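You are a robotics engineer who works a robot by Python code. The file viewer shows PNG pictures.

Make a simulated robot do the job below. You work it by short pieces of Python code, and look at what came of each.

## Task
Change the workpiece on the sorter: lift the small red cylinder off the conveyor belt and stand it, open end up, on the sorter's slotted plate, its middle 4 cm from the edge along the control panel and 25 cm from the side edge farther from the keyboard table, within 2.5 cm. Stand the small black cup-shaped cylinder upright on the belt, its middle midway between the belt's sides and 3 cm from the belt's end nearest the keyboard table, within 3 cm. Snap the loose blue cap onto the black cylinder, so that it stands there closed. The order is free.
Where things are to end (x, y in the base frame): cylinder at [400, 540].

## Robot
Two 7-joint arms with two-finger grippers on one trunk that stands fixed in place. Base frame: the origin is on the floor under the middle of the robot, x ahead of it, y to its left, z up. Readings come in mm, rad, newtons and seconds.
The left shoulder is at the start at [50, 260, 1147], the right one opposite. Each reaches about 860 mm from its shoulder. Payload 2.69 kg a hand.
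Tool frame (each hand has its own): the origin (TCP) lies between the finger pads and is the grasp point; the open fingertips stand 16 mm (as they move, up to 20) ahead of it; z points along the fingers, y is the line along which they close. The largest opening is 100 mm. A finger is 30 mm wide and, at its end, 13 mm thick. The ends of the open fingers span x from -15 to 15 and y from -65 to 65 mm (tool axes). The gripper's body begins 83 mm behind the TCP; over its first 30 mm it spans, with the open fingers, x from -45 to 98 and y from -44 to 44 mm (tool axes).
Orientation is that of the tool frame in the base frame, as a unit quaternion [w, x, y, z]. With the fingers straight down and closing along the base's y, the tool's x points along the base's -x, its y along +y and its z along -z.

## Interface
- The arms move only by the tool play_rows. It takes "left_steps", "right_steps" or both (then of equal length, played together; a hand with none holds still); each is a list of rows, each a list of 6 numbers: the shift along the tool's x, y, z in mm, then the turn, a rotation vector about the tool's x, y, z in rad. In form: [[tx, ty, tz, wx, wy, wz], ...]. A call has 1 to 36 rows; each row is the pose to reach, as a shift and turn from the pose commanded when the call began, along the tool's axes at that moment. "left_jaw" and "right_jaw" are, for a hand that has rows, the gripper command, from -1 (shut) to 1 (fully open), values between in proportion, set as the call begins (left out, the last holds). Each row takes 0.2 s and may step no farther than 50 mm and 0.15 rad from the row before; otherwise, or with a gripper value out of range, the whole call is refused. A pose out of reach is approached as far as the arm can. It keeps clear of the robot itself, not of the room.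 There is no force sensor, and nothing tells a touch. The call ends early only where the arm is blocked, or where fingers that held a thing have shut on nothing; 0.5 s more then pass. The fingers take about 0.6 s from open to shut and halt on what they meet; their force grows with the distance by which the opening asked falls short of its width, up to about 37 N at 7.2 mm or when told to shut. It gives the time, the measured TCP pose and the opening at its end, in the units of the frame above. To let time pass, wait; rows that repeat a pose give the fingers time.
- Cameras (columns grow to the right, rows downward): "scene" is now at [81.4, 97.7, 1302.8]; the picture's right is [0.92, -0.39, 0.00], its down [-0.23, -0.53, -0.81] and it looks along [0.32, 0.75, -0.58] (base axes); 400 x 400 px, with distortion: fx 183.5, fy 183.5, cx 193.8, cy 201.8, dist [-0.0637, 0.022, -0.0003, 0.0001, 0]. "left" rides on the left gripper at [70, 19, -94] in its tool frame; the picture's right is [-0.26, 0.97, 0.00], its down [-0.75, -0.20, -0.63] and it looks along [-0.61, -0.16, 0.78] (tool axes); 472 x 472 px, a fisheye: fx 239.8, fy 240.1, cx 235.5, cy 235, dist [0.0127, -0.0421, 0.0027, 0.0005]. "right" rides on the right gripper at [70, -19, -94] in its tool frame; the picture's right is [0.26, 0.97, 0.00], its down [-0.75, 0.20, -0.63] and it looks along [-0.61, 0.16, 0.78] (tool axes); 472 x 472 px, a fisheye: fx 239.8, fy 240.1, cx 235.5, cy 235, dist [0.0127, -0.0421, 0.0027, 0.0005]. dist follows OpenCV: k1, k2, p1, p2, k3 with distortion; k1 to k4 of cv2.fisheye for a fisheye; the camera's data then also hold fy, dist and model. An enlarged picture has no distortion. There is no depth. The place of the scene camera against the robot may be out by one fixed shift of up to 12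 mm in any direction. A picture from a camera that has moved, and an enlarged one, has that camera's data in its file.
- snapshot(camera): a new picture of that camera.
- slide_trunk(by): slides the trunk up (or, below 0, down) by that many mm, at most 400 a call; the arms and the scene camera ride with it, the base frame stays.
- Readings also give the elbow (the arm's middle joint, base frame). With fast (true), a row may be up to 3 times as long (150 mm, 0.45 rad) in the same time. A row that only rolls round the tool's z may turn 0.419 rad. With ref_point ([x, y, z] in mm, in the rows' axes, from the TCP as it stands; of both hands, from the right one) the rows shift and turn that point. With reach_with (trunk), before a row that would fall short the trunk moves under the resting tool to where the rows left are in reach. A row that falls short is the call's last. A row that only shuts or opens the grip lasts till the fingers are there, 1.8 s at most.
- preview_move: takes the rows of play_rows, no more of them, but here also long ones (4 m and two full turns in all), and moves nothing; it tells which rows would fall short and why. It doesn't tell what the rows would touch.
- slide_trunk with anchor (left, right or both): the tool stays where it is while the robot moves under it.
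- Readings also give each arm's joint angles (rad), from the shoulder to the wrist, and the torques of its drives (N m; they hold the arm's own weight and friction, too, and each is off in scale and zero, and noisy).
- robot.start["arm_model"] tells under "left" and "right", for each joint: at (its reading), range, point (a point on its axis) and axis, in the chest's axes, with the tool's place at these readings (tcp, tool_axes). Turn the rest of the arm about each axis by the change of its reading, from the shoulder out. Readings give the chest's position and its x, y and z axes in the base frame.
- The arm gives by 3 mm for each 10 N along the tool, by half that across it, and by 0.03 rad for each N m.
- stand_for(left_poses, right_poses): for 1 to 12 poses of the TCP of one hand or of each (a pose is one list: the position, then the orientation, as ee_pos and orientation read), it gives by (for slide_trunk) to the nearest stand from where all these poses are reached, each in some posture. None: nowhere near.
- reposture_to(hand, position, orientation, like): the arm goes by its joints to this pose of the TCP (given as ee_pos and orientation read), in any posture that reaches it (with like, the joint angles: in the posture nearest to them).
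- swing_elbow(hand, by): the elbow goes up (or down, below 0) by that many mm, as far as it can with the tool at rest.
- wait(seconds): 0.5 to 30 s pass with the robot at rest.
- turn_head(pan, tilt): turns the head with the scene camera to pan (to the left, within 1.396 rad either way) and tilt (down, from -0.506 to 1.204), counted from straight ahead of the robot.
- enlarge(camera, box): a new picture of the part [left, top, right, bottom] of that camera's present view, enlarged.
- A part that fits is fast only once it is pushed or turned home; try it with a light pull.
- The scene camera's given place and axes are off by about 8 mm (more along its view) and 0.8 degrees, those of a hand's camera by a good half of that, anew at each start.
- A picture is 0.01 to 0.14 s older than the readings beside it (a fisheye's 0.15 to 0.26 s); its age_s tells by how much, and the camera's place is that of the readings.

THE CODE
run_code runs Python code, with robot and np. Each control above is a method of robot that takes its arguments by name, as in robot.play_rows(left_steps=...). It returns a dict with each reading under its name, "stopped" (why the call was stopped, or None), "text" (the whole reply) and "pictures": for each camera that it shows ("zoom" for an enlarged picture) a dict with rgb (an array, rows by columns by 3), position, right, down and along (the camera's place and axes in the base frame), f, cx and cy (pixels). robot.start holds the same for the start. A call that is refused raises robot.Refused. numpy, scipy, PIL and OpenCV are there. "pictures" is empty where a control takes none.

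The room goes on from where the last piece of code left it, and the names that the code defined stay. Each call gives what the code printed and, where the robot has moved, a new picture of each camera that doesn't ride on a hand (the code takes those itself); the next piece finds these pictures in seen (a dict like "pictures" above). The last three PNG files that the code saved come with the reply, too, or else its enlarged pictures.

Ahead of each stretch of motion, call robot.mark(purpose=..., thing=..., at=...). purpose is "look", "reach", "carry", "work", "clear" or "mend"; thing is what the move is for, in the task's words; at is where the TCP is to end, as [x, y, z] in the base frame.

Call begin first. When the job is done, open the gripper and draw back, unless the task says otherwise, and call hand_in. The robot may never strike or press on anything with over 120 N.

Request:
begin()

```text
The code runs in /workdir/runs/start0.
t: 0.0
left_ee_pos: [288.4, 374.6, 1159.6]
left_orientation: [0.001, -0.001, 1.0, 0.0]
left_gripper_width: 100.2
left_joint angles: [0.293, 2.098, 0.216, 2.157, 2.29, -1.686, 0.611]
left_joint torques: [4.07, 10.36, 5.32, -5.29, -0.03, 0.05, -0.05]
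left_elbow: [19.6, 544.6, 1314.0]
right_ee_pos: [373.0, 54.5, 1215.1]
right_orientation: [0.0, -0.001, 1.0, 0.001]
right_gripper_width: 100.1
right_joint angles: [2.091, 0.017, -1.335, 1.381, -1.082, 1.874, -1.639]
right_joint torques: [12.75, 2.68, 7.23, -4.18, -0.19, -0.13, 0.17]
right_elbow: [332.5, -248.2, 1314.0]
trunk travel left (down, up): [-205.0, 118.0]
chest position: [-0.2, -0.1, 1147.2]
chest axes: [[1.0, 0.0, 0.0], [0.0, 1.0, 0.0], [0.0, 0.0, 1.0]]
head pan, tilt: [1.169, 0.618]
at 0 s; pictures: scene
```

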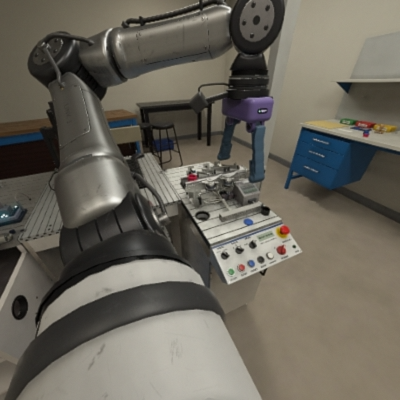

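```python
from PIL import Image
print(robot.start.keys())
print(robot.start['arm_model'])
p=robot.start['pictures']['scene']
print({k:v for k,v in p.items() if k!='rgb'})
z=robot.enlarge(camera='scene',box=[160,140,310,290])
print(z['text'])
print({k:v for k,v in z['pictures']['zoom'].items() if k!='rgb'}, z['pictures']['zoom']['rgb'].shape)
Z0=z['pictures']['zoom']
Image.fromarray(Z0['rgb']).save('z0.png')
l=robot.snapshot(camera='left'); r=robot.snapshot(camera='right')
L0=l['pictures']['left'];R0=r['pictures']['right']
print({k:v for k,v in L0.items() if k!='rgb'})
Image.fromarray(L0['rgb']).resize((944,944),Image.BICUBIC).save('l0.png')
Image.fromarray(R0['rgb']).resize((944,944),Image.BICUBIC).save('r0.png')
```

```text
dict_keys(['stopped', 'text', 't', 'left_ee_pos', 'left_orientation', 'left_gripper_width', 'left_joint angles', 'left_joint torques', 'left_elbow', 'right_ee_pos', 'right_orientation', 'right_gripper_width', 'right_joint angles', 'right_joint torques', 'right_elbow', 'trunk travel left (down, up)', 'chest position', 'chest axes', 'head pan, tilt', 'pictures', 'arm_model'])
{'left': {'at': [0.29269, 2.09789, 0.21555, 2.15705, 2.29022, -1.68546, 0.61017], 'range': [[-1.15192, 2.96706], [-0.40143, 2.56563], [-2.56563, 2.56563], [0.03491, 2.51327], [-2.86234, 2.86234], [-2.00713, 2.00713], [-3.00197, 3.00197]], 'point': [[50.0, 191.4, 0.0], [50.0, 260.0, 0.0], [35.6, 345.6, 47.7], [19.8, 543.1, 168.1], [110.6, 498.1, 193.1], [287.9, 374.6, 218.3], [288.0, 374.6, 163.3]], 'axis': [[0.0, -1.0, 0.0], [0.9575, 0.0, 0.2885], [0.1451, -0.8643, -0.4816], [0.4484, 0.4913, -0.7467], [-0.815, 0.5678, -0.1158], [-0.5716, -0.8206, -0.0007], [-0.0015, 0.0002, 1.0]], 'slides': [False, False, False, False, False, False, False], 'tcp': [288.2, 374.5, 13.3], 'tool_axes':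 [[-1.0, -0.0018, -0.0015], [-0.0018, 1.0, -0.0002], [0.0015, -0.0002, -1.0]]}, 'right': {'at': [2.0916, 0.01763, -1.3357, 1.38038, -1.08123, 1.87483, -1.63886], 'range': [[-1.15192, 2.96706], [-0.40143, 2.56563], [-2.56563, 2.56563], [0.03491, 2.51327], [-2.86234, 2.86234], [-2.00713, 2.00713], [-3.00197, 3.00197]], 'point': [[50.0, -191.4, 0.0], [50.0, -260.0, 0.0], [135.9, -261.7, 49.2], [334.2, -246.4, 168.4], [358.3, -153.0, 208.2], [372.4, 54.0, 273.7], [372.4, 54.1, 218.7]], 'axis': [[0.0, -1.0, 0.0], [0.4975, 0.0, -0.8674], [0.8673, -0.0177, 0.4975], [-0.4874, -0.2329, 0.8415], [0.0651, 0.9514, 0.3009], [-0.9977, 0.0683, -0.0002], [0.0003, 0.0016, -1.0]], 'slides': [False, False, False, False, False, False, False], 'tcp': [372.5, 54.4, 68.7], 'tool_axes': [[-1.0, 0.0004, -0.0003], [0.0004, 1.0, 0.0016], [0.0003, 0.0016, -1.0]]}}
{'position': array([  81.4,   97.7, 1302.8]), 'right': array([ 0.9207, -0.3903,  0.    ]), 'down': array([-0.2263, -0.5337, -0.8148]), 'along': array([ 0.318 ,  0.7502, -0.5797]), 'f': 183.5, 'cx': 193.8, 'cy': 201.8, 'fy': 183.5, 'dist': array([-0.0637,  0.022 , -0.0003,  0.0001,  0.    ]), 'model': 'radial', 'age_s': 0.038}
2.59 times; it has an f, cx and cy of its own
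{'position': array([  81.4,   97.7, 1302.8]), 'right': array([ 0.9207, -0.3903,  0.    ]), 'down': array([-0.2263, -0.5337, -0.8148]), 'along': array([ 0.318 ,  0.7502, -0.5797]), 'f': 474.4, 'cx': 89.0, 'cy': 164.1, 'age_s': 0.038} (400, 400, 3)
{'position': array([ 218.4,  392.6, 1252.7]), 'right': array([0.255 , 0.9669, 0.0012]), 'down': array([ 0.7501, -0.1986,  0.6307]), 'along': array([ 0.6102, -0.1599, -0.7759]), 'f': 239.8, 'cx': 235.5, 'cy': 235.0, 'fy': 240.1, 'dist': array([ 0.0127, -0.0421,  0.0027,  0.0005]), 'model': 'fisheye', 'age_s': 0.25}
at 0 s; pictures: z0.png, l0.png, r0.png
```

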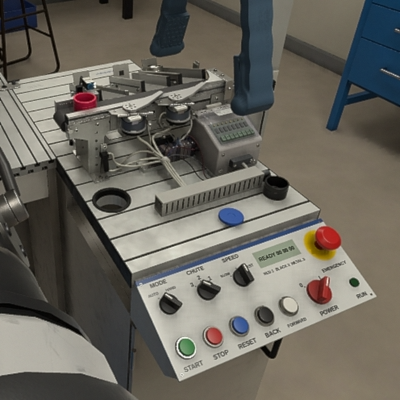

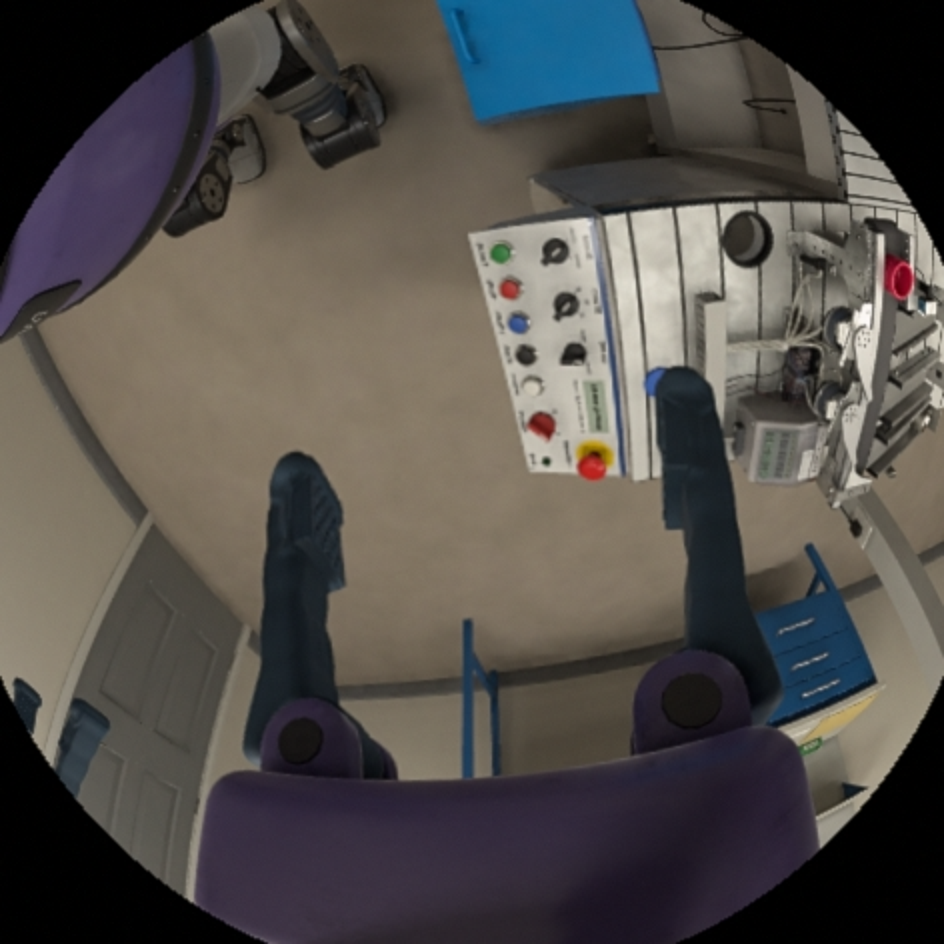

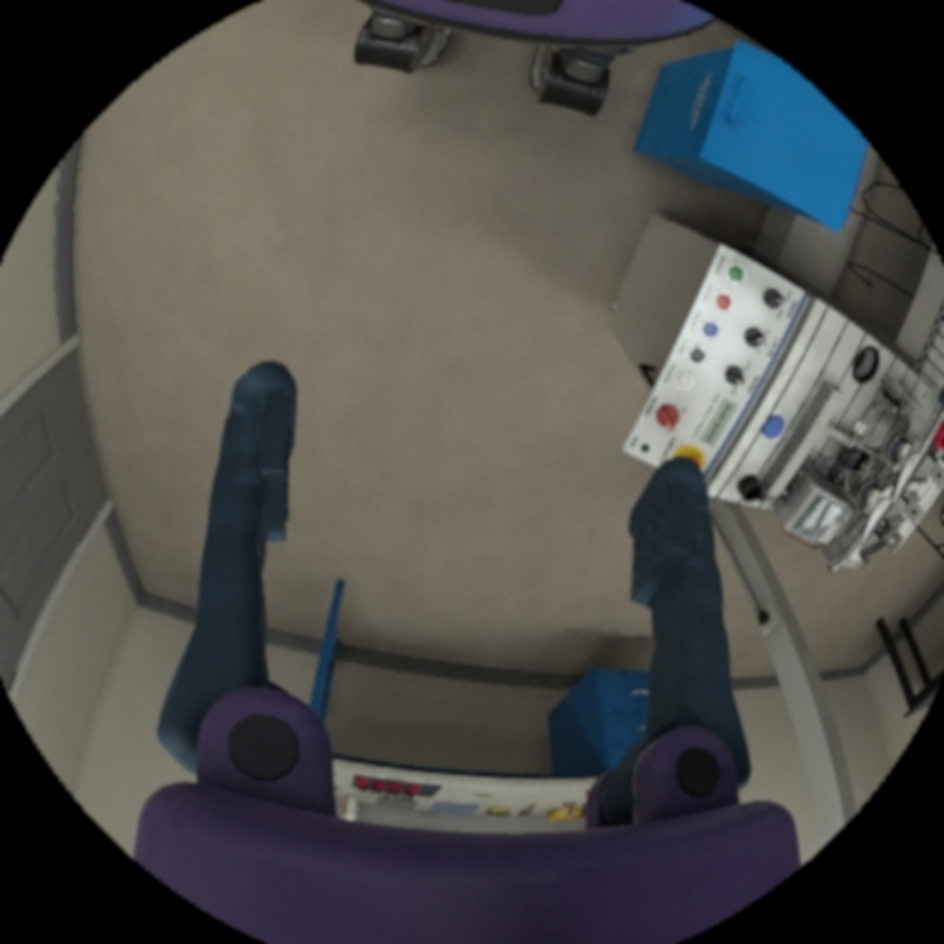

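```python
import cv2
def zoom(cam,box,name,s=2):
    z=robot.enlarge(camera=cam,box=box)['pictures']['zoom']
    im=Image.fromarray(z['rgb']); im.resize((im.width*s,im.height*s),Image.BICUBIC).save(name)
    print(name,z['rgb'].shape,{k:v for k,v in z.items() if k!='rgb'})
    return z
S0=robot.start['pictures']['scene']
Z1=zoom('scene',[175,150,242,217],'z1.png')
Z2=zoom('scene',[220,180,287,247],'z2.png')
Image.fromarray(S0['rgb']).resize((1000,1000),Image.BICUBIC).save('s0.png')
```

```text
z1.png (400, 400, 3) {'position': array([  81.4,   97.7, 1302.8]), 'right': array([ 0.9207, -0.3903,  0.    ]), 'down': array([-0.2263, -0.5337, -0.8148]), 'along': array([ 0.318 ,  0.7502, -0.5797]), 'f': 1086.9, 'cx': 111.8, 'cy': 309.3, 'age_s': 0.038}
z2.png (400, 400, 3) {'position': array([  81.4,   97.7, 1302.8]), 'right': array([ 0.9207, -0.3903,  0.    ]), 'down': array([-0.2263, -0.5337, -0.8148]), 'along': array([ 0.318 ,  0.7502, -0.5797]), 'f': 1067.6, 'cx': -152.8, 'cy': 130.1, 'age_s': 0.038}
at 0 s; pictures: z1.png, z2.png, s0.png
```

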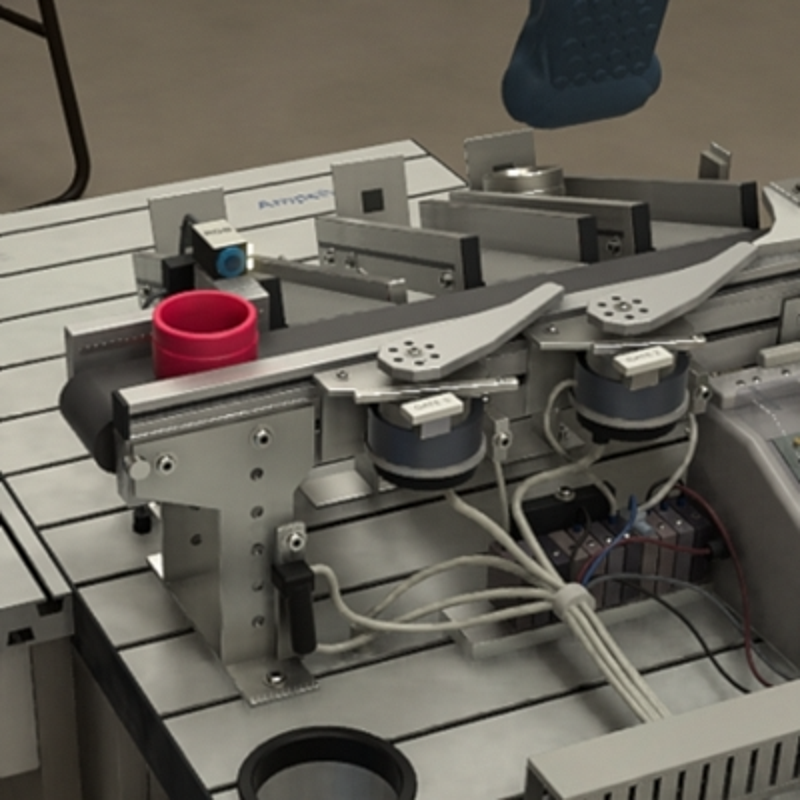

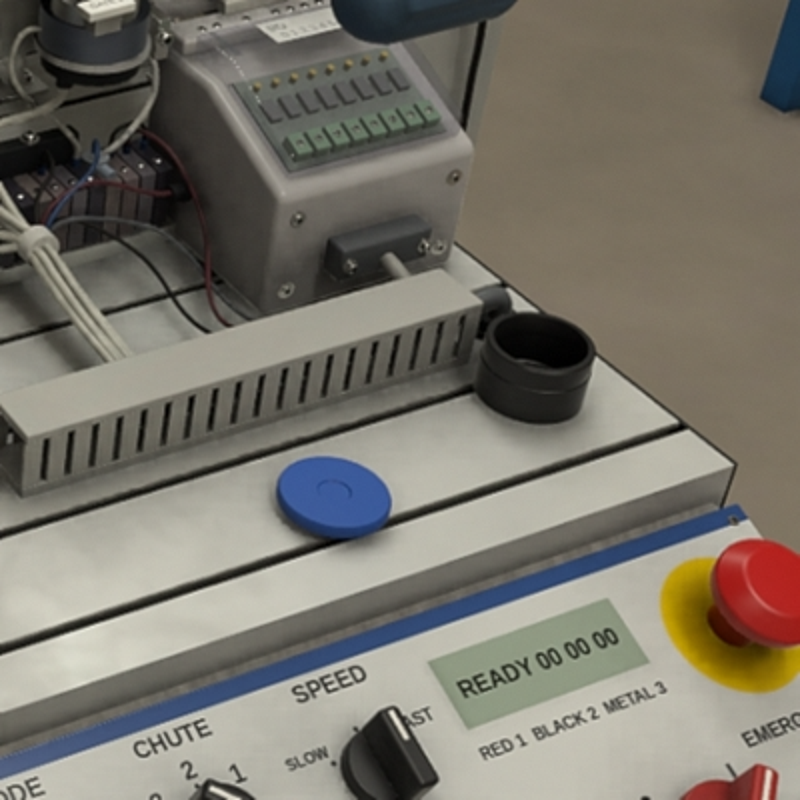

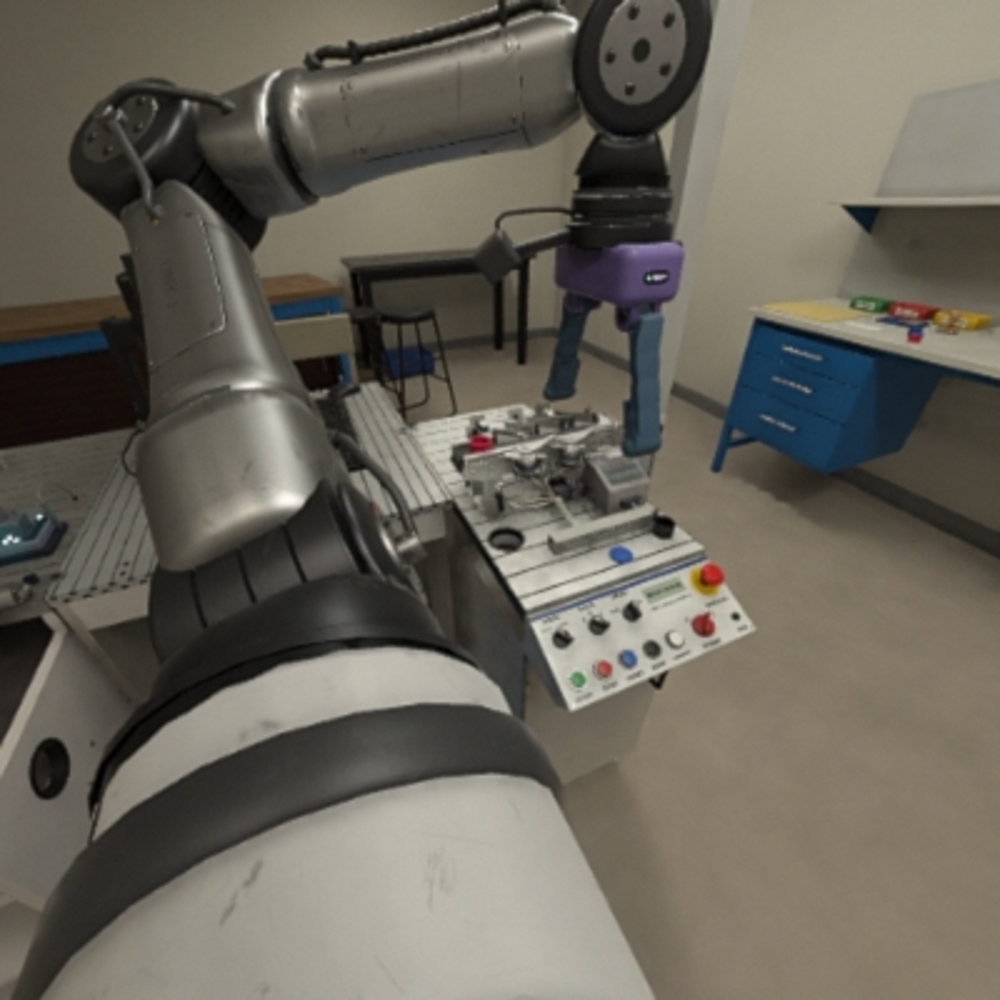

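```python
ZL1=zoom('left',[280,90,440,250],'zl1.png')
ZL2=zoom('left',[392,95,472,175],'zl2.png')
ZR1=zoom('right',[340,170,440,270],'zr1.png')
```

```text
zl1.png (472, 472, 3) {'position': array([ 218.4,  392.6, 1252.7]), 'right': array([0.255 , 0.9669, 0.0012]), 'down': array([ 0.7501, -0.1986,  0.6307]), 'along': array([ 0.6102, -0.1599, -0.7759]), 'f': 346.1, 'cx': -65.3, 'cy': 411.1, 'age_s': 0.25}
zl2.png (472, 472, 3) {'position': array([ 218.4,  392.6, 1252.7]), 'right': array([0.255 , 0.9669, 0.0012]), 'down': array([ 0.7501, -0.1986,  0.6307]), 'along': array([ 0.6102, -0.1599, -0.7759]), 'f': 256.2, 'cx': -77.6, 'cy': 549.2, 'age_s': 0.25}
zr1.png (472, 472, 3) {'position': array([ 302. ,   35.2, 1310. ]), 'right': array([-0.2574,  0.9663,  0.0016]), 'down': array([0.7512, 0.1991, 0.6293]), 'along': array([ 0.6078,  0.1632, -0.7772]), 'f': 621.0, 'cx': -289.4, 'cy': 293.7, 'age_s': 0.221}
at 0 s; pictures: zl1.png, zl2.png, zr1.png
```

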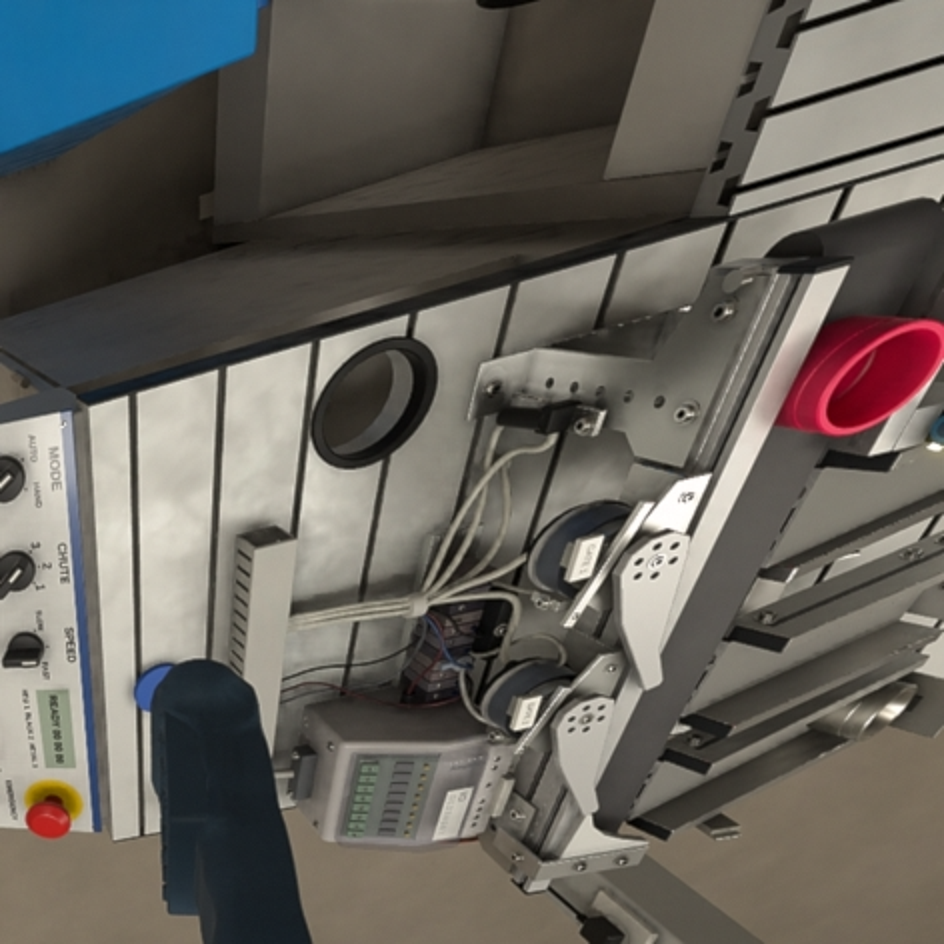

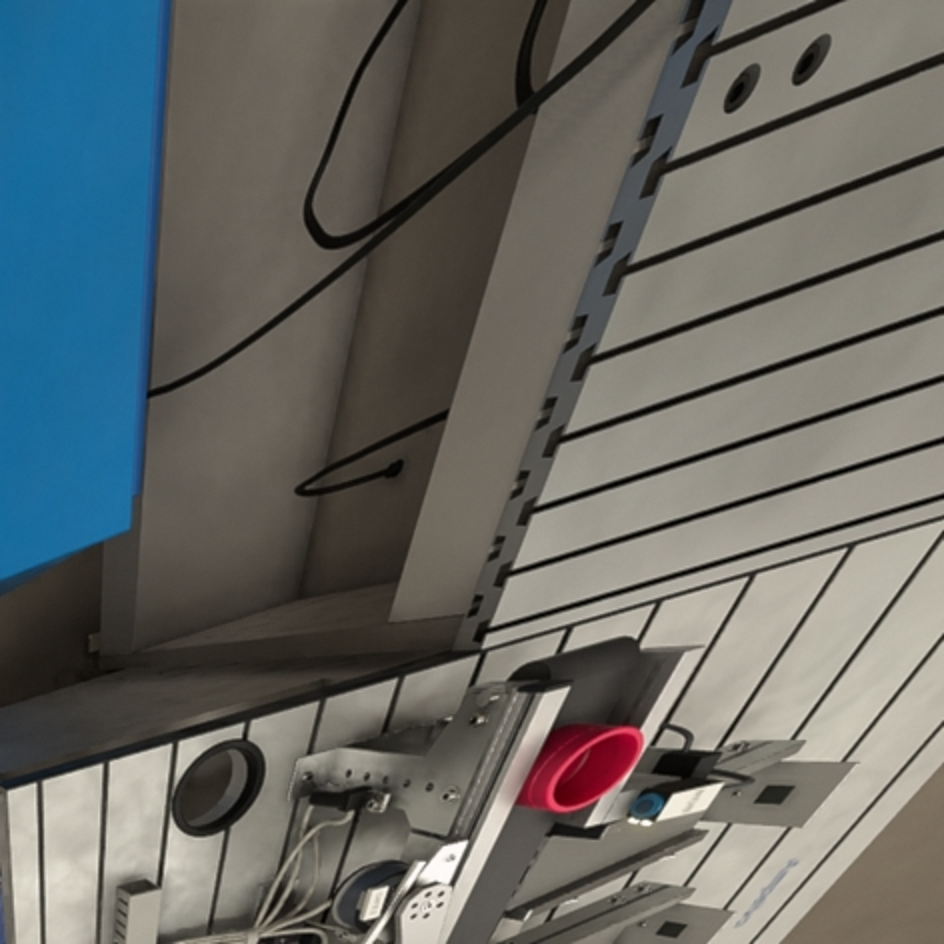

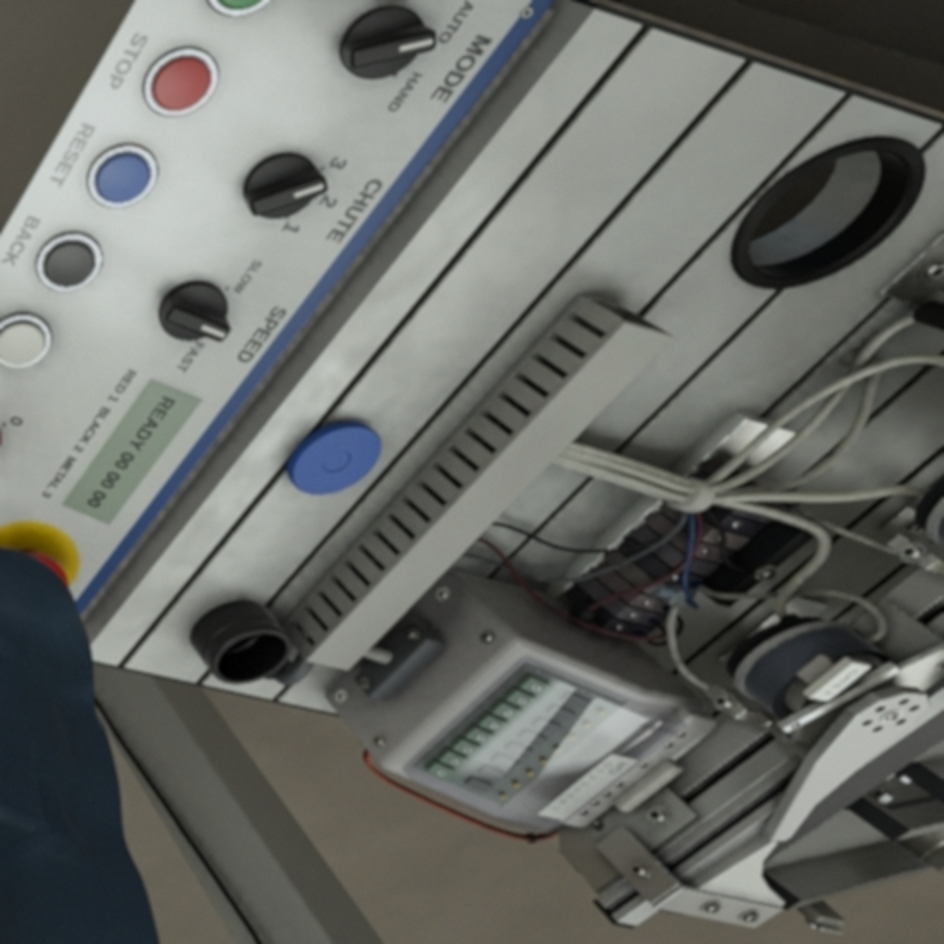

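```python
from scipy.spatial.transform import Rotation as Rot
from scipy.optimize import least_squares
np.set_printoptions(precision=3,suppress=True,linewidth=160)
def ray(p,u,v,s=1):
    u=(u+0.5)/s-0.5; v=(v+0.5)/s-0.5
    fx=p['f']; fy=p.get('fy',fx)
    K=np.array([[fx,0,p['cx']],[0,fy,p['cy']],[0,0,1.]])
    pt=np.array([[[u,v]]],float)
    if p.get('model')=='fisheye': x,y=cv2.fisheye.undistortPoints(pt,K,np.array(p['dist'],float))[0,0]
    elif p.get('model')=='radial': x,y=cv2.undistortPoints(pt,K,np.array(p['dist'],float))[0,0]
    else: x,y=(u-p['cx'])/fx,(v-p['cy'])/fy
    d=x*np.array(p['right'])+y*np.array(p['down'])+np.array(p['along'])
    return np.array(p['position'],float),d/np.linalg.norm(d)
def proj(p,P,s=1):
    P=np.atleast_2d(np.array(P,float))-p['position']
    c=np.stack([P@p['right'],P@p['down'],P@p['along']],1)
    fx=p['f']; fy=p.get('fy',fx)
    if p.get('model')=='fisheye':
        r=np.hypot(c[:,0],c[:,1]); th=np.arctan2(r,c[:,2]); k=p['dist']
        td=th*(1+k[0]*th**2+k[1]*th**4+k[2]*th**6+k[3]*th**8)
        x=c[:,0]/r*td;y=c[:,1]/r*td
    else:
        x=c[:,0]/c[:,2];y=c[:,1]/c[:,2]
        if p.get('model')=='radial':
            k=p['dist'];r2=x*x+y*y;g=1+k[0]*r2+k[1]*r2*r2
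            x,y=x*g+2*k[2]*x*y+k[3]*(r2+2*x*x),y*g+k[2]*(r2+2*y*y)+2*k[3]*x*y
    uv=np.stack([x*fx+p['cx'],y*fy+p['cy']],1)
    return (uv+0.5)*s-0.5
def tri(*rays):
    A=np.zeros((3,3));b=np.zeros(3)
    for o,d in rays:
        M=np.eye(3)-np.outer(d,d);A+=M;b+=M@o
    P=np.linalg.solve(A,b)
    return P,[round(float(np.linalg.norm(np.cross(P-o,d))),1) for o,d in rays]
def onz(r,z):
    o,d=r; return o+d*(z-o[2])/d[2]
print('cap',tri(ray(Z2,335,489,2),ray(ZR1,337,461,2)))
print('black top',tri(ray(Z2,541,340,2),ray(ZR1,251,657,2)))
print('far corner',tri(ray(Z2,736,464,2),ray(ZL1,113,840,2)))
print('near corner',tri(ray(Z0,131,275),ray(ZL1,88,402,2),ray(ZR1,590,5,2)))
print('hole',tri(ray(Z0,111,200),ray(ZL1,375,402,2),ray(ZR1,828,212,2)))
print('gate1',tri(ray(Z1,414,352,2),ray(ZL1,657,561,2)))
print('gate2',tri(ray(Z1,624,307,2),ray(ZL1,586,718,2),ray(ZR1,890,714,2)))
print('red top',tri(ray(Z1,205,314,2),ray(ZL1,885,377,2)))
print('foot screw',tri(ray(Z1,276,679,2),ray(ZL1,493,388,2),ray(ZR1,936,270,2)))
```

```text
cap (array([495.499, 519.23 , 824.972]), [6.8, 6.8])
black top (array([598.437, 542.023, 842.175]), [7.2, 7.2])
far corner (array([667.935, 500.592, 781.681]), [3.1, 3.1])
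near corner (array([309.599, 494.441, 798.638]), [7.9, 2.2, 6.1])
hole (array([348.596, 644.798, 808.867]), [9.9, 2.7, 7.3])
gate1 (array([425.672, 731.479, 914.077]), [1.2, 1.2])
gate2 (array([493.282, 703.028, 941.881]), [8.7, 2.9, 8.7])
red top (array([362.197, 784.114, 918.146]), [2.1, 2.1])
foot screw (array([355.108, 700.555, 816.828]), [10.7, 2.4, 8.4])
at 0 s; pictures: none, as the robot has not moved
```

```python
Z3=zoom('scene',[205,112,280,187],'z3.png')
Z4=zoom('scene',[238,198,274,234],'z4.png')
ZL3=zoom('left',[100,140,400,440],'zl3.png')
```

```text
z3.png (400, 400, 3) {'position': array([  81.4,   97.7, 1302.8]), 'right': array([ 0.921, -0.39 ,  0.   ]), 'down': array([-0.226, -0.534, -0.815]), 'along': array([ 0.318,  0.75 , -0.58 ]), 'f': 949.2, 'cx': -57.8, 'cy': 476.4, 'age_s': 0.038}
z4.png (400, 400, 3) {'position': array([  81.4,   97.7, 1302.8]), 'right': array([ 0.921, -0.39 ,  0.   ]), 'down': array([-0.226, -0.534, -0.815]), 'along': array([ 0.318,  0.75 , -0.58 ]), 'f': 1988.4, 'cx': -480.7, 'cy': 44.0, 'age_s': 0.038}
zl3.png (472, 472, 3) {'position': array([ 218.4,  392.6, 1252.7]), 'right': array([0.255, 0.967, 0.001]), 'down': array([ 0.75 , -0.199,  0.631]), 'along': array([ 0.61 , -0.16 , -0.776]), 'f': 150.8, 'cx': 148.4, 'cy': 148.4, 'age_s': 0.25}
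at 0 s; pictures: z3.png, z4.png, zl3.png
```

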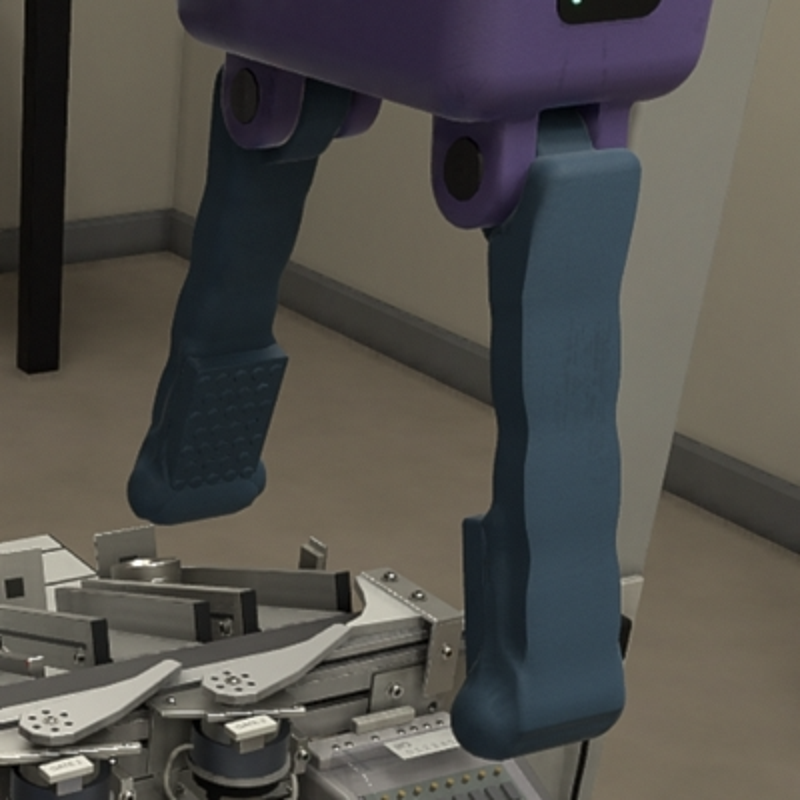

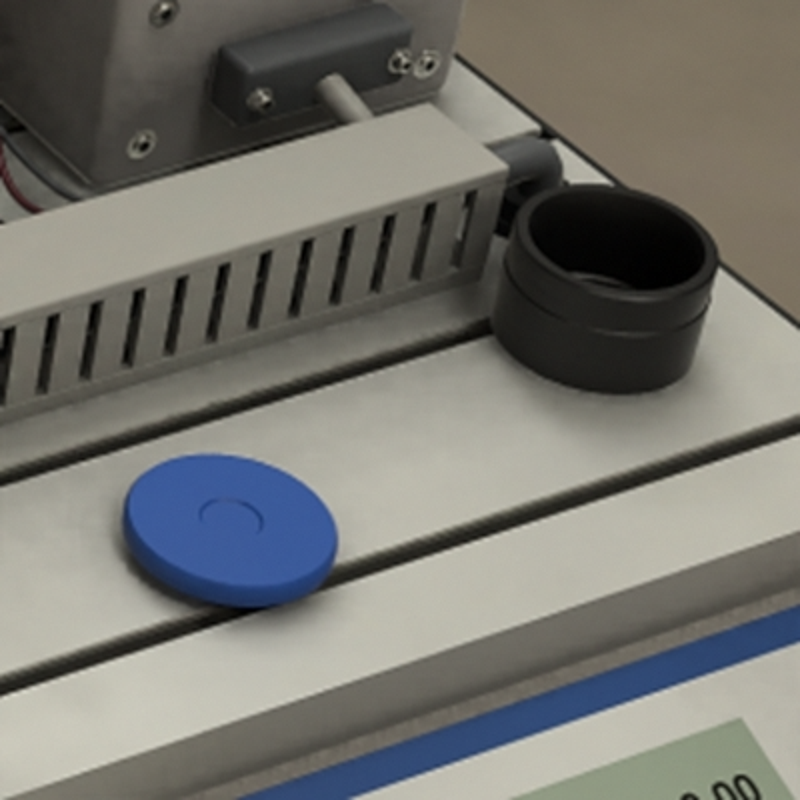

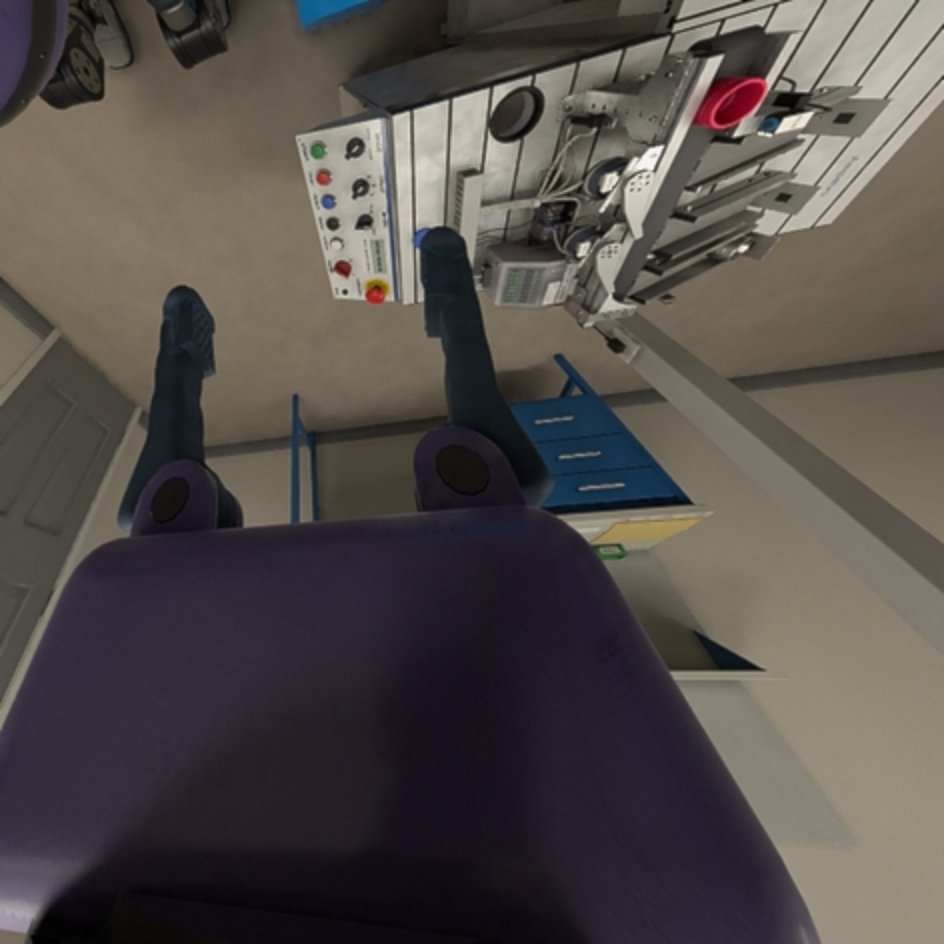

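```python
def Rq(q): return Rot.from_quat([q[1],q[2],q[3],q[0]])
def qR(R):
    q=R.as_quat(); return [q[3],q[0],q[1],q[2]]
Rdown=Rot.from_matrix(np.diag([-1.,1,-1]))
def Ryaw(deg): return Rot.from_euler('z',deg,degrees=True)*Rdown
R90=Ryaw(90); print(R90.as_matrix())
poses=[[362,784,905],[362,784,990],[400,540,820],[505,535,820],[600,550,820],[600,550,880]]
for P in poses:
    print(P,robot.stand_for(left_poses=[P+qR(R90)])['text'])
print(robot.stand_for(left_poses=[P+qR(R90) for P in poses]))
cmdP=np.array(robot.start['left_ee_pos'],float); cmdR=Rq(robot.start['left_orientation'])
def rows_for(Ps,Rs):
    return [list(map(float,np.r_[cmdR.inv().apply(np.array(P)-cmdP),(cmdR.inv()*R).as_rotvec()])) for P,R in zip(Ps,Rs)]
path=[[330,600,1090],[362,784,990],[362,784,905],[362,784,990],[400,540,950],[400,540,820],[400,540,870],[505,535,870],[505,535,820],[505,535,870],[605,550,870],[605,550,820],[605,550,990],[362,784,990]]
print(robot.preview_move(left_steps=rows_for(path,[R90]*len(path)))['text'])
```

```text
[[-0. -1.  0.]
 [-1.  0.  0.]
 [-0.  0. -1.]]
[362, 784, 905] by: 0.0
[362, 784, 990] by: 0.0
[400, 540, 820] by: 0.0
[505, 535, 820] by: -100.0
[600, 550, 820] by: None
[600, 550, 880] by: None
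{'stopped': None, 'text': 'by: None', 'by': None, 'pictures': {}}
every row is in reach
at 0 s; pictures: scene
```

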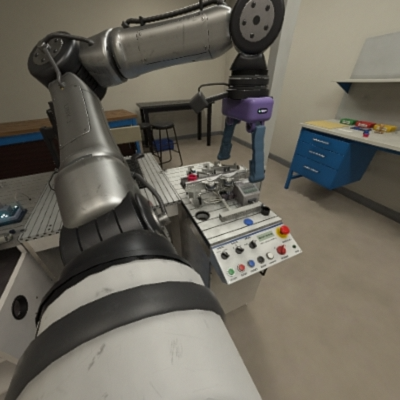

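```python
for P in ([610,555,815],[620,560,815],[630,565,815],[640,570,815]):
    path=[[330,600,1090],[362,784,990],[400,540,950],[505,535,870],[P[0],P[1],870],P]
    r=robot.preview_move(left_steps=rows_for(path,[R90]*len(path)));print(P,r['text'])
print(r.keys())
for P in ([540,540,820],[560,545,820],[580,550,820]):
    print(P,robot.stand_for(left_poses=[P+qR(R90)])['text'])
```

```text
[610, 555, 815] every row is in reach
[620, 560, 815] left hand would fall short: row 6 (row 6: the arm is stretched; short by 19.0 mm and 0.0 rad; the last pose is in reach with the trunk moved by -50.0 mm; with reach_with the robot looks for a place from which the rows are in reach)
[630, 565, 815] left hand would fall short: row 5, 6 (row 5: the arm is stretched; short by 8.0 mm and 0.0 rad; no clear posture reaches the last pose from here; it does with the tool turned by [0.0, -0.524, 0.0] rad about the base axes; with reach_with the robot looks for a place from which the rows are in reach)
[640, 570, 815] left hand would fall short: row 5, 6 (row 5: the arm is stretched; short by 19.0 mm and 0.0 rad; no clear posture reaches the last pose from here; it does with the tool turned by [0.0, -0.524, 0.0] rad about the base axes; with reach_with the robot looks for a place from which the rows are in reach)
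dict_keys(['stopped', 'text', 'left hand would fall short', 'pictures'])
[540, 540, 820] by: -100.0
[560, 545, 820] by: -100.0
[580, 550, 820] by: -100.0
at 0 s; pictures: scene
```

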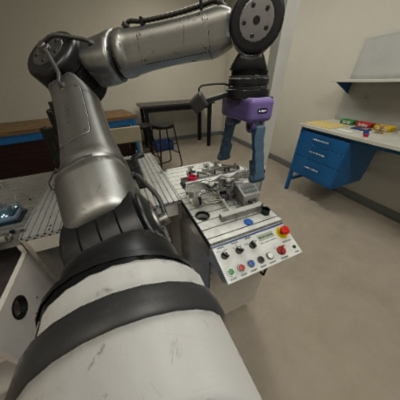

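```python
for z in (780,790,800,810):
    print('z',z)
    print(' L corners',onz(ray(ZL1,88,402,2),z),onz(ray(ZL1,113,840,2),z))
    print(' L slots y',[round(onz(ray(ZL1,u,v,2),z)[1],1) for u,v in [(132,393),(222,369),(316,342),(414,313),(515,285),(620,253),(730,221),(846,189)]])
    print(' L hole',onz(ray(ZL1,375,402,2),z+3))
    print(' R corner,cap,black,hole',onz(ray(ZR1,590,5,2),z),onz(ray(ZR1,337,461,2),z+7),onz(ray(ZR1,251,657,2),z+24),onz(ray(ZR1,828,212,2),z+3))
    print(' S corners,cap,black,hole',onz(ray(Z0,131,275),z),onz(ray(Z2,736,464,2),z),onz(ray(Z2,335,489,2),z+7),onz(ray(Z2,541,340,2),z+24),onz(ray(Z0,111,200),z+3))
```

```text
z 780
 L corners [314.118 500.882 780.   ] [665.457 501.306 780.   ]
 L slots y [np.float64(526.1), np.float64(576.4), np.float64(626.8), np.float64(677.3), np.float64(727.3), np.float64(776.7), np.float64(826.5), np.float64(877.1)]
 L hole [356.423 662.801 783.   ]
 R corner,cap,black,hole [308.491 519.514 780.   ] [514.453 567.324 787.   ] [628.167 594.706 804.   ] [350.558 688.361 783.   ]
 S corners,cap,black,hole [316.681 498.795 780.   ] [674.272 502.621 780.   ] [522.165 543.349 787.   ] [632.923 568.497 804.   ] [359.853 658.309 783.   ]
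z 790
 L corners [312.093 498.591 790.   ] [656.    499.007 790.   ]
 L slots y [np.float64(523.2), np.float64(572.5), np.float64(621.9), np.float64(671.2), np.float64(720.2), np.float64(768.6), np.float64(817.3), np.float64(866.9)]
 L hole [353.484 657.048 793.   ]
 R corner,cap,black,hole [308.369 510.376 790.   ] [510.391 557.149 797.   ] [621.721 583.649 814.   ] [349.636 675.967 793.   ]
 S corners,cap,black,hole [312.181 491.123 790.   ] [662.931 494.875 790.   ] [513.619 534.709 797.   ] [621.866 559.058 814.   ] [354.496 647.524 793.   ]
z 800
 L corners [310.068 496.3   800.   ] [646.542 496.707 800.   ]
 L slots y [np.float64(520.4), np.float64(568.6), np.float64(616.9), np.float64(665.2), np.float64(713.1), np.float64(760.5), np.float64(808.2), np.float64(856.6)]
 L hole [350.546 651.295 803.   ]
 R corner,cap,black,hole [308.246 501.238 800.   ] [506.329 546.975 807.   ] [615.275 572.591 824.   ] [348.715 663.573 803.   ]
 S corners,cap,black,hole [307.681 483.451 800.   ] [651.591 487.13  800.   ] [505.074 526.069 807.   ] [610.809 549.62  824.   ] [349.139 636.739 803.   ]
z 810
 L corners [308.043 494.009 810.   ] [637.085 494.407 810.   ]
 L slots y [np.float64(517.6), np.float64(564.7), np.float64(612.0), np.float64(659.2), np.float64(706.1), np.float64(752.4), np.float64(799.0), np.float64(846.4)]
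 L hole [347.607 645.543 813.   ]
 R corner,cap,black,hole [308.124 492.1   810.   ] [502.266 536.8   817.   ] [608.829 561.534 834.   ] [347.794 651.179 813.   ]
 S corners,cap,black,hole [303.18  475.779 810.   ] [640.251 479.385 810.   ] [496.529 517.429 817.   ] [599.752 540.181 834.   ] [343.782 625.954 813.   ]
at 0 s; pictures: none, as the robot has not moved
```

```python
from scipy.spatial.transform import Slerp
LOG=[]
def plan(wps,Rend=None,vmax=38,wmax=0.13,blend=30,rspan=(0,1),nmin=2):
    """flowing path from the commanded pose through wps (corners rounded), eased"""
    pts=[cmdP.copy()]+[np.array(w,float) for w in wps]
    dense=[pts[0]]
    for i in range(1,len(pts)-1):
        a,b,c=pts[i-1],pts[i],pts[i+1]
        la,lc=np.linalg.norm(b-a),np.linalg.norm(c-b)
        bl=blend[i-1] if hasattr(blend,'__len__') else blend
        p0=b+(a-b)/la*min(bl,la*0.5); p2=b+(c-b)/lc*min(bl,lc*0.5)
        for t in np.linspace(0,1,15): dense.append((1-t)**2*p0+2*t*(1-t)*b+t*t*p2)
    dense.append(pts[-1]); dense=np.array(dense)
    s=np.r_[0,np.cumsum(np.linalg.norm(np.diff(dense,axis=0),axis=1))]; L=max(s[-1],1e-6)
    Rend=cmdR if Rend is None else Rend
    sl=Slerp([0,1],Rot.concatenate([cmdR,Rend]))
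    for n in range(nmin,37):
        k=np.arange(n)+0.5; ramp=max(1.0,min(3.0,n/2))
        v=np.minimum(1,np.minimum(k,n-k)/ramp); u=np.cumsum(v)/v.sum()
        ur=np.clip((u-rspan[0])/(rspan[1]-rspan[0]),0,1)
        if np.diff(np.r_[0,u]).max()*L<=vmax and np.diff(np.r_[0,ur]).max()*(cmdR.inv()*Rend).magnitude()<=wmax: break
    Ps=np.stack([np.interp(u*L,s,dense[:,j]) for j in range(3)],1); Ps[-1]=pts[-1]
    return Ps,[sl(x) for x in ur]
def play(Ps,Rs,width=None,check=True):
    global cmdP,cmdR,last
    rows=rows_for(Ps,Rs)
    if check:
        t=robot.preview_move(left_steps=rows)['text']
        if 'every row is in reach' not in t: print('NOT MOVED:',t); return None
    kw={} if width is None else {'left_jaw':float(np.clip(width/50-1,-1,1))}
    r=robot.play_rows(left_steps=rows,**kw); last=r; LOG.append(r)
    cmdP=np.array(Ps[-1],float); cmdR=Rs[-1]
    e=np.array(r['left_ee_pos'])-cmdP; er=(Rq(r['left_orientation'])*cmdR.inv()).as_rotvec()
    print(len(rows),'rows; stopped',r['stopped'],'pos',r['left_ee_pos'],'err',e,er,'w',r['left_gripper_width'],'chest',r['chest position'],'elbow',r['left_elbow'])
    print('  q',r['left_joint angles'],'tau',r['left_joint torques'])
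    return r
def go(wps,R=None,width=None,**kw):
    return play(*plan(wps,R,**kw),width=width)
def snap(name=None,s=2):
    p=robot.snapshot(camera='left')['pictures']['left']
    if name: Image.fromarray(p['rgb']).resize((472*s,472*s),Image.BICUBIC).save(name)
    return p
# keep sharp tiles from the start pose for later triangulation
T0=[robot.enlarge(camera='left',box=b)['pictures']['zoom'] for b in ([290,90,370,170],[350,90,430,170],[400,100,470,170],[370,160,450,240],[280,170,360,250])]
robot.mark(purpose='reach',thing='small red cylinder',at=[365,795,900])
r=go([[330,600,1070]],R90,width=64)
L1=snap('l1.png')
```

```text
16 rows; stopped None pos [330.5, 599.3, 1071.3] err [ 0.5 -0.7  1.3] [ 0.    -0.    -0.004] w 64.1 chest [1.6, -0.6, 1147.4] elbow [15.0, 551.8, 1295.7]
  q [0.36, 2.079, -0.447, 1.702, 2.037, -1.475, 1.473] tau [5.21, 15.39, 6.94, -3.6, -0.08, 0.14, -0.09]
at 4 s; pictures: scene, l1.png
```

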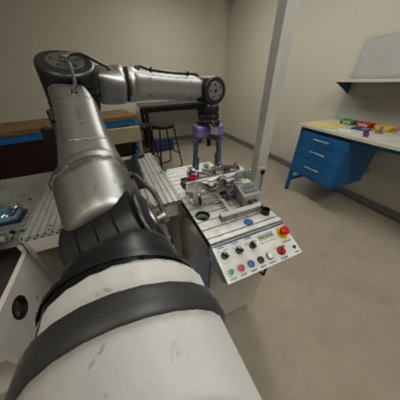

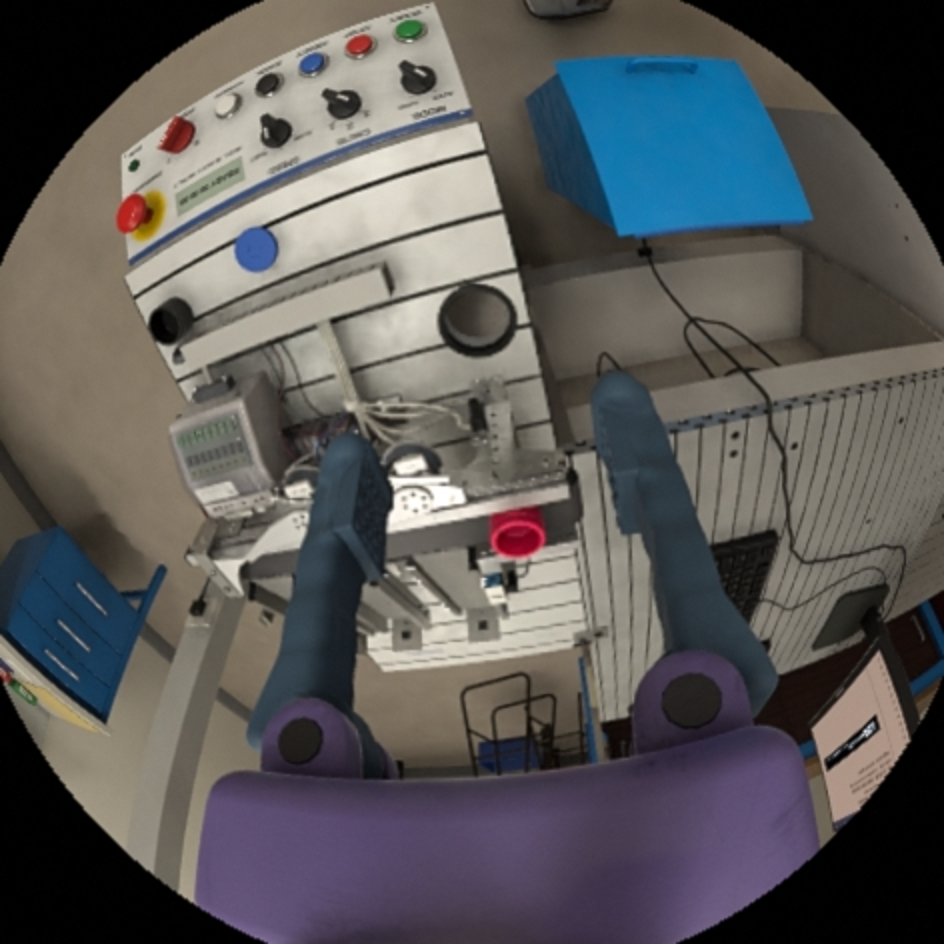

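```python
A1=zoom('left',[195,205,305,315],'a1.png')
A2=zoom('left',[55,95,155,195],'a2.png')
A3=zoom('left',[150,50,310,210],'a3.png')
```

```text
a1.png (472, 472, 3) {'position': array([ 311.7,  530.1, 1163.5]), 'right': array([-0.965,  0.261, -0.003]), 'down': array([0.201, 0.751, 0.629]), 'along': array([ 0.167,  0.607, -0.777]), 'f': 969.3, 'cx': 171.4, 'cy': 125.7, 'age_s': 0.233}
a2.png (472, 472, 3) {'position': array([ 311.7,  530.1, 1163.5]), 'right': array([-0.965,  0.261, -0.003]), 'down': array([0.201, 0.751, 0.629]), 'along': array([ 0.167,  0.607, -0.777]), 'f': 580.1, 'cx': 675.9, 'cy': 548.4, 'age_s': 0.233}
a3.png (472, 472, 3) {'position': array([ 311.7,  530.1, 1163.5]), 'right': array([-0.965,  0.261, -0.003]), 'down': array([0.201, 0.751, 0.629]), 'along': array([ 0.167,  0.607, -0.777]), 'f': 497.1, 'cx': 253.3, 'cy': 523.7, 'age_s': 0.233}
at 4 s; pictures: a1.png, a2.png, a3.png
```

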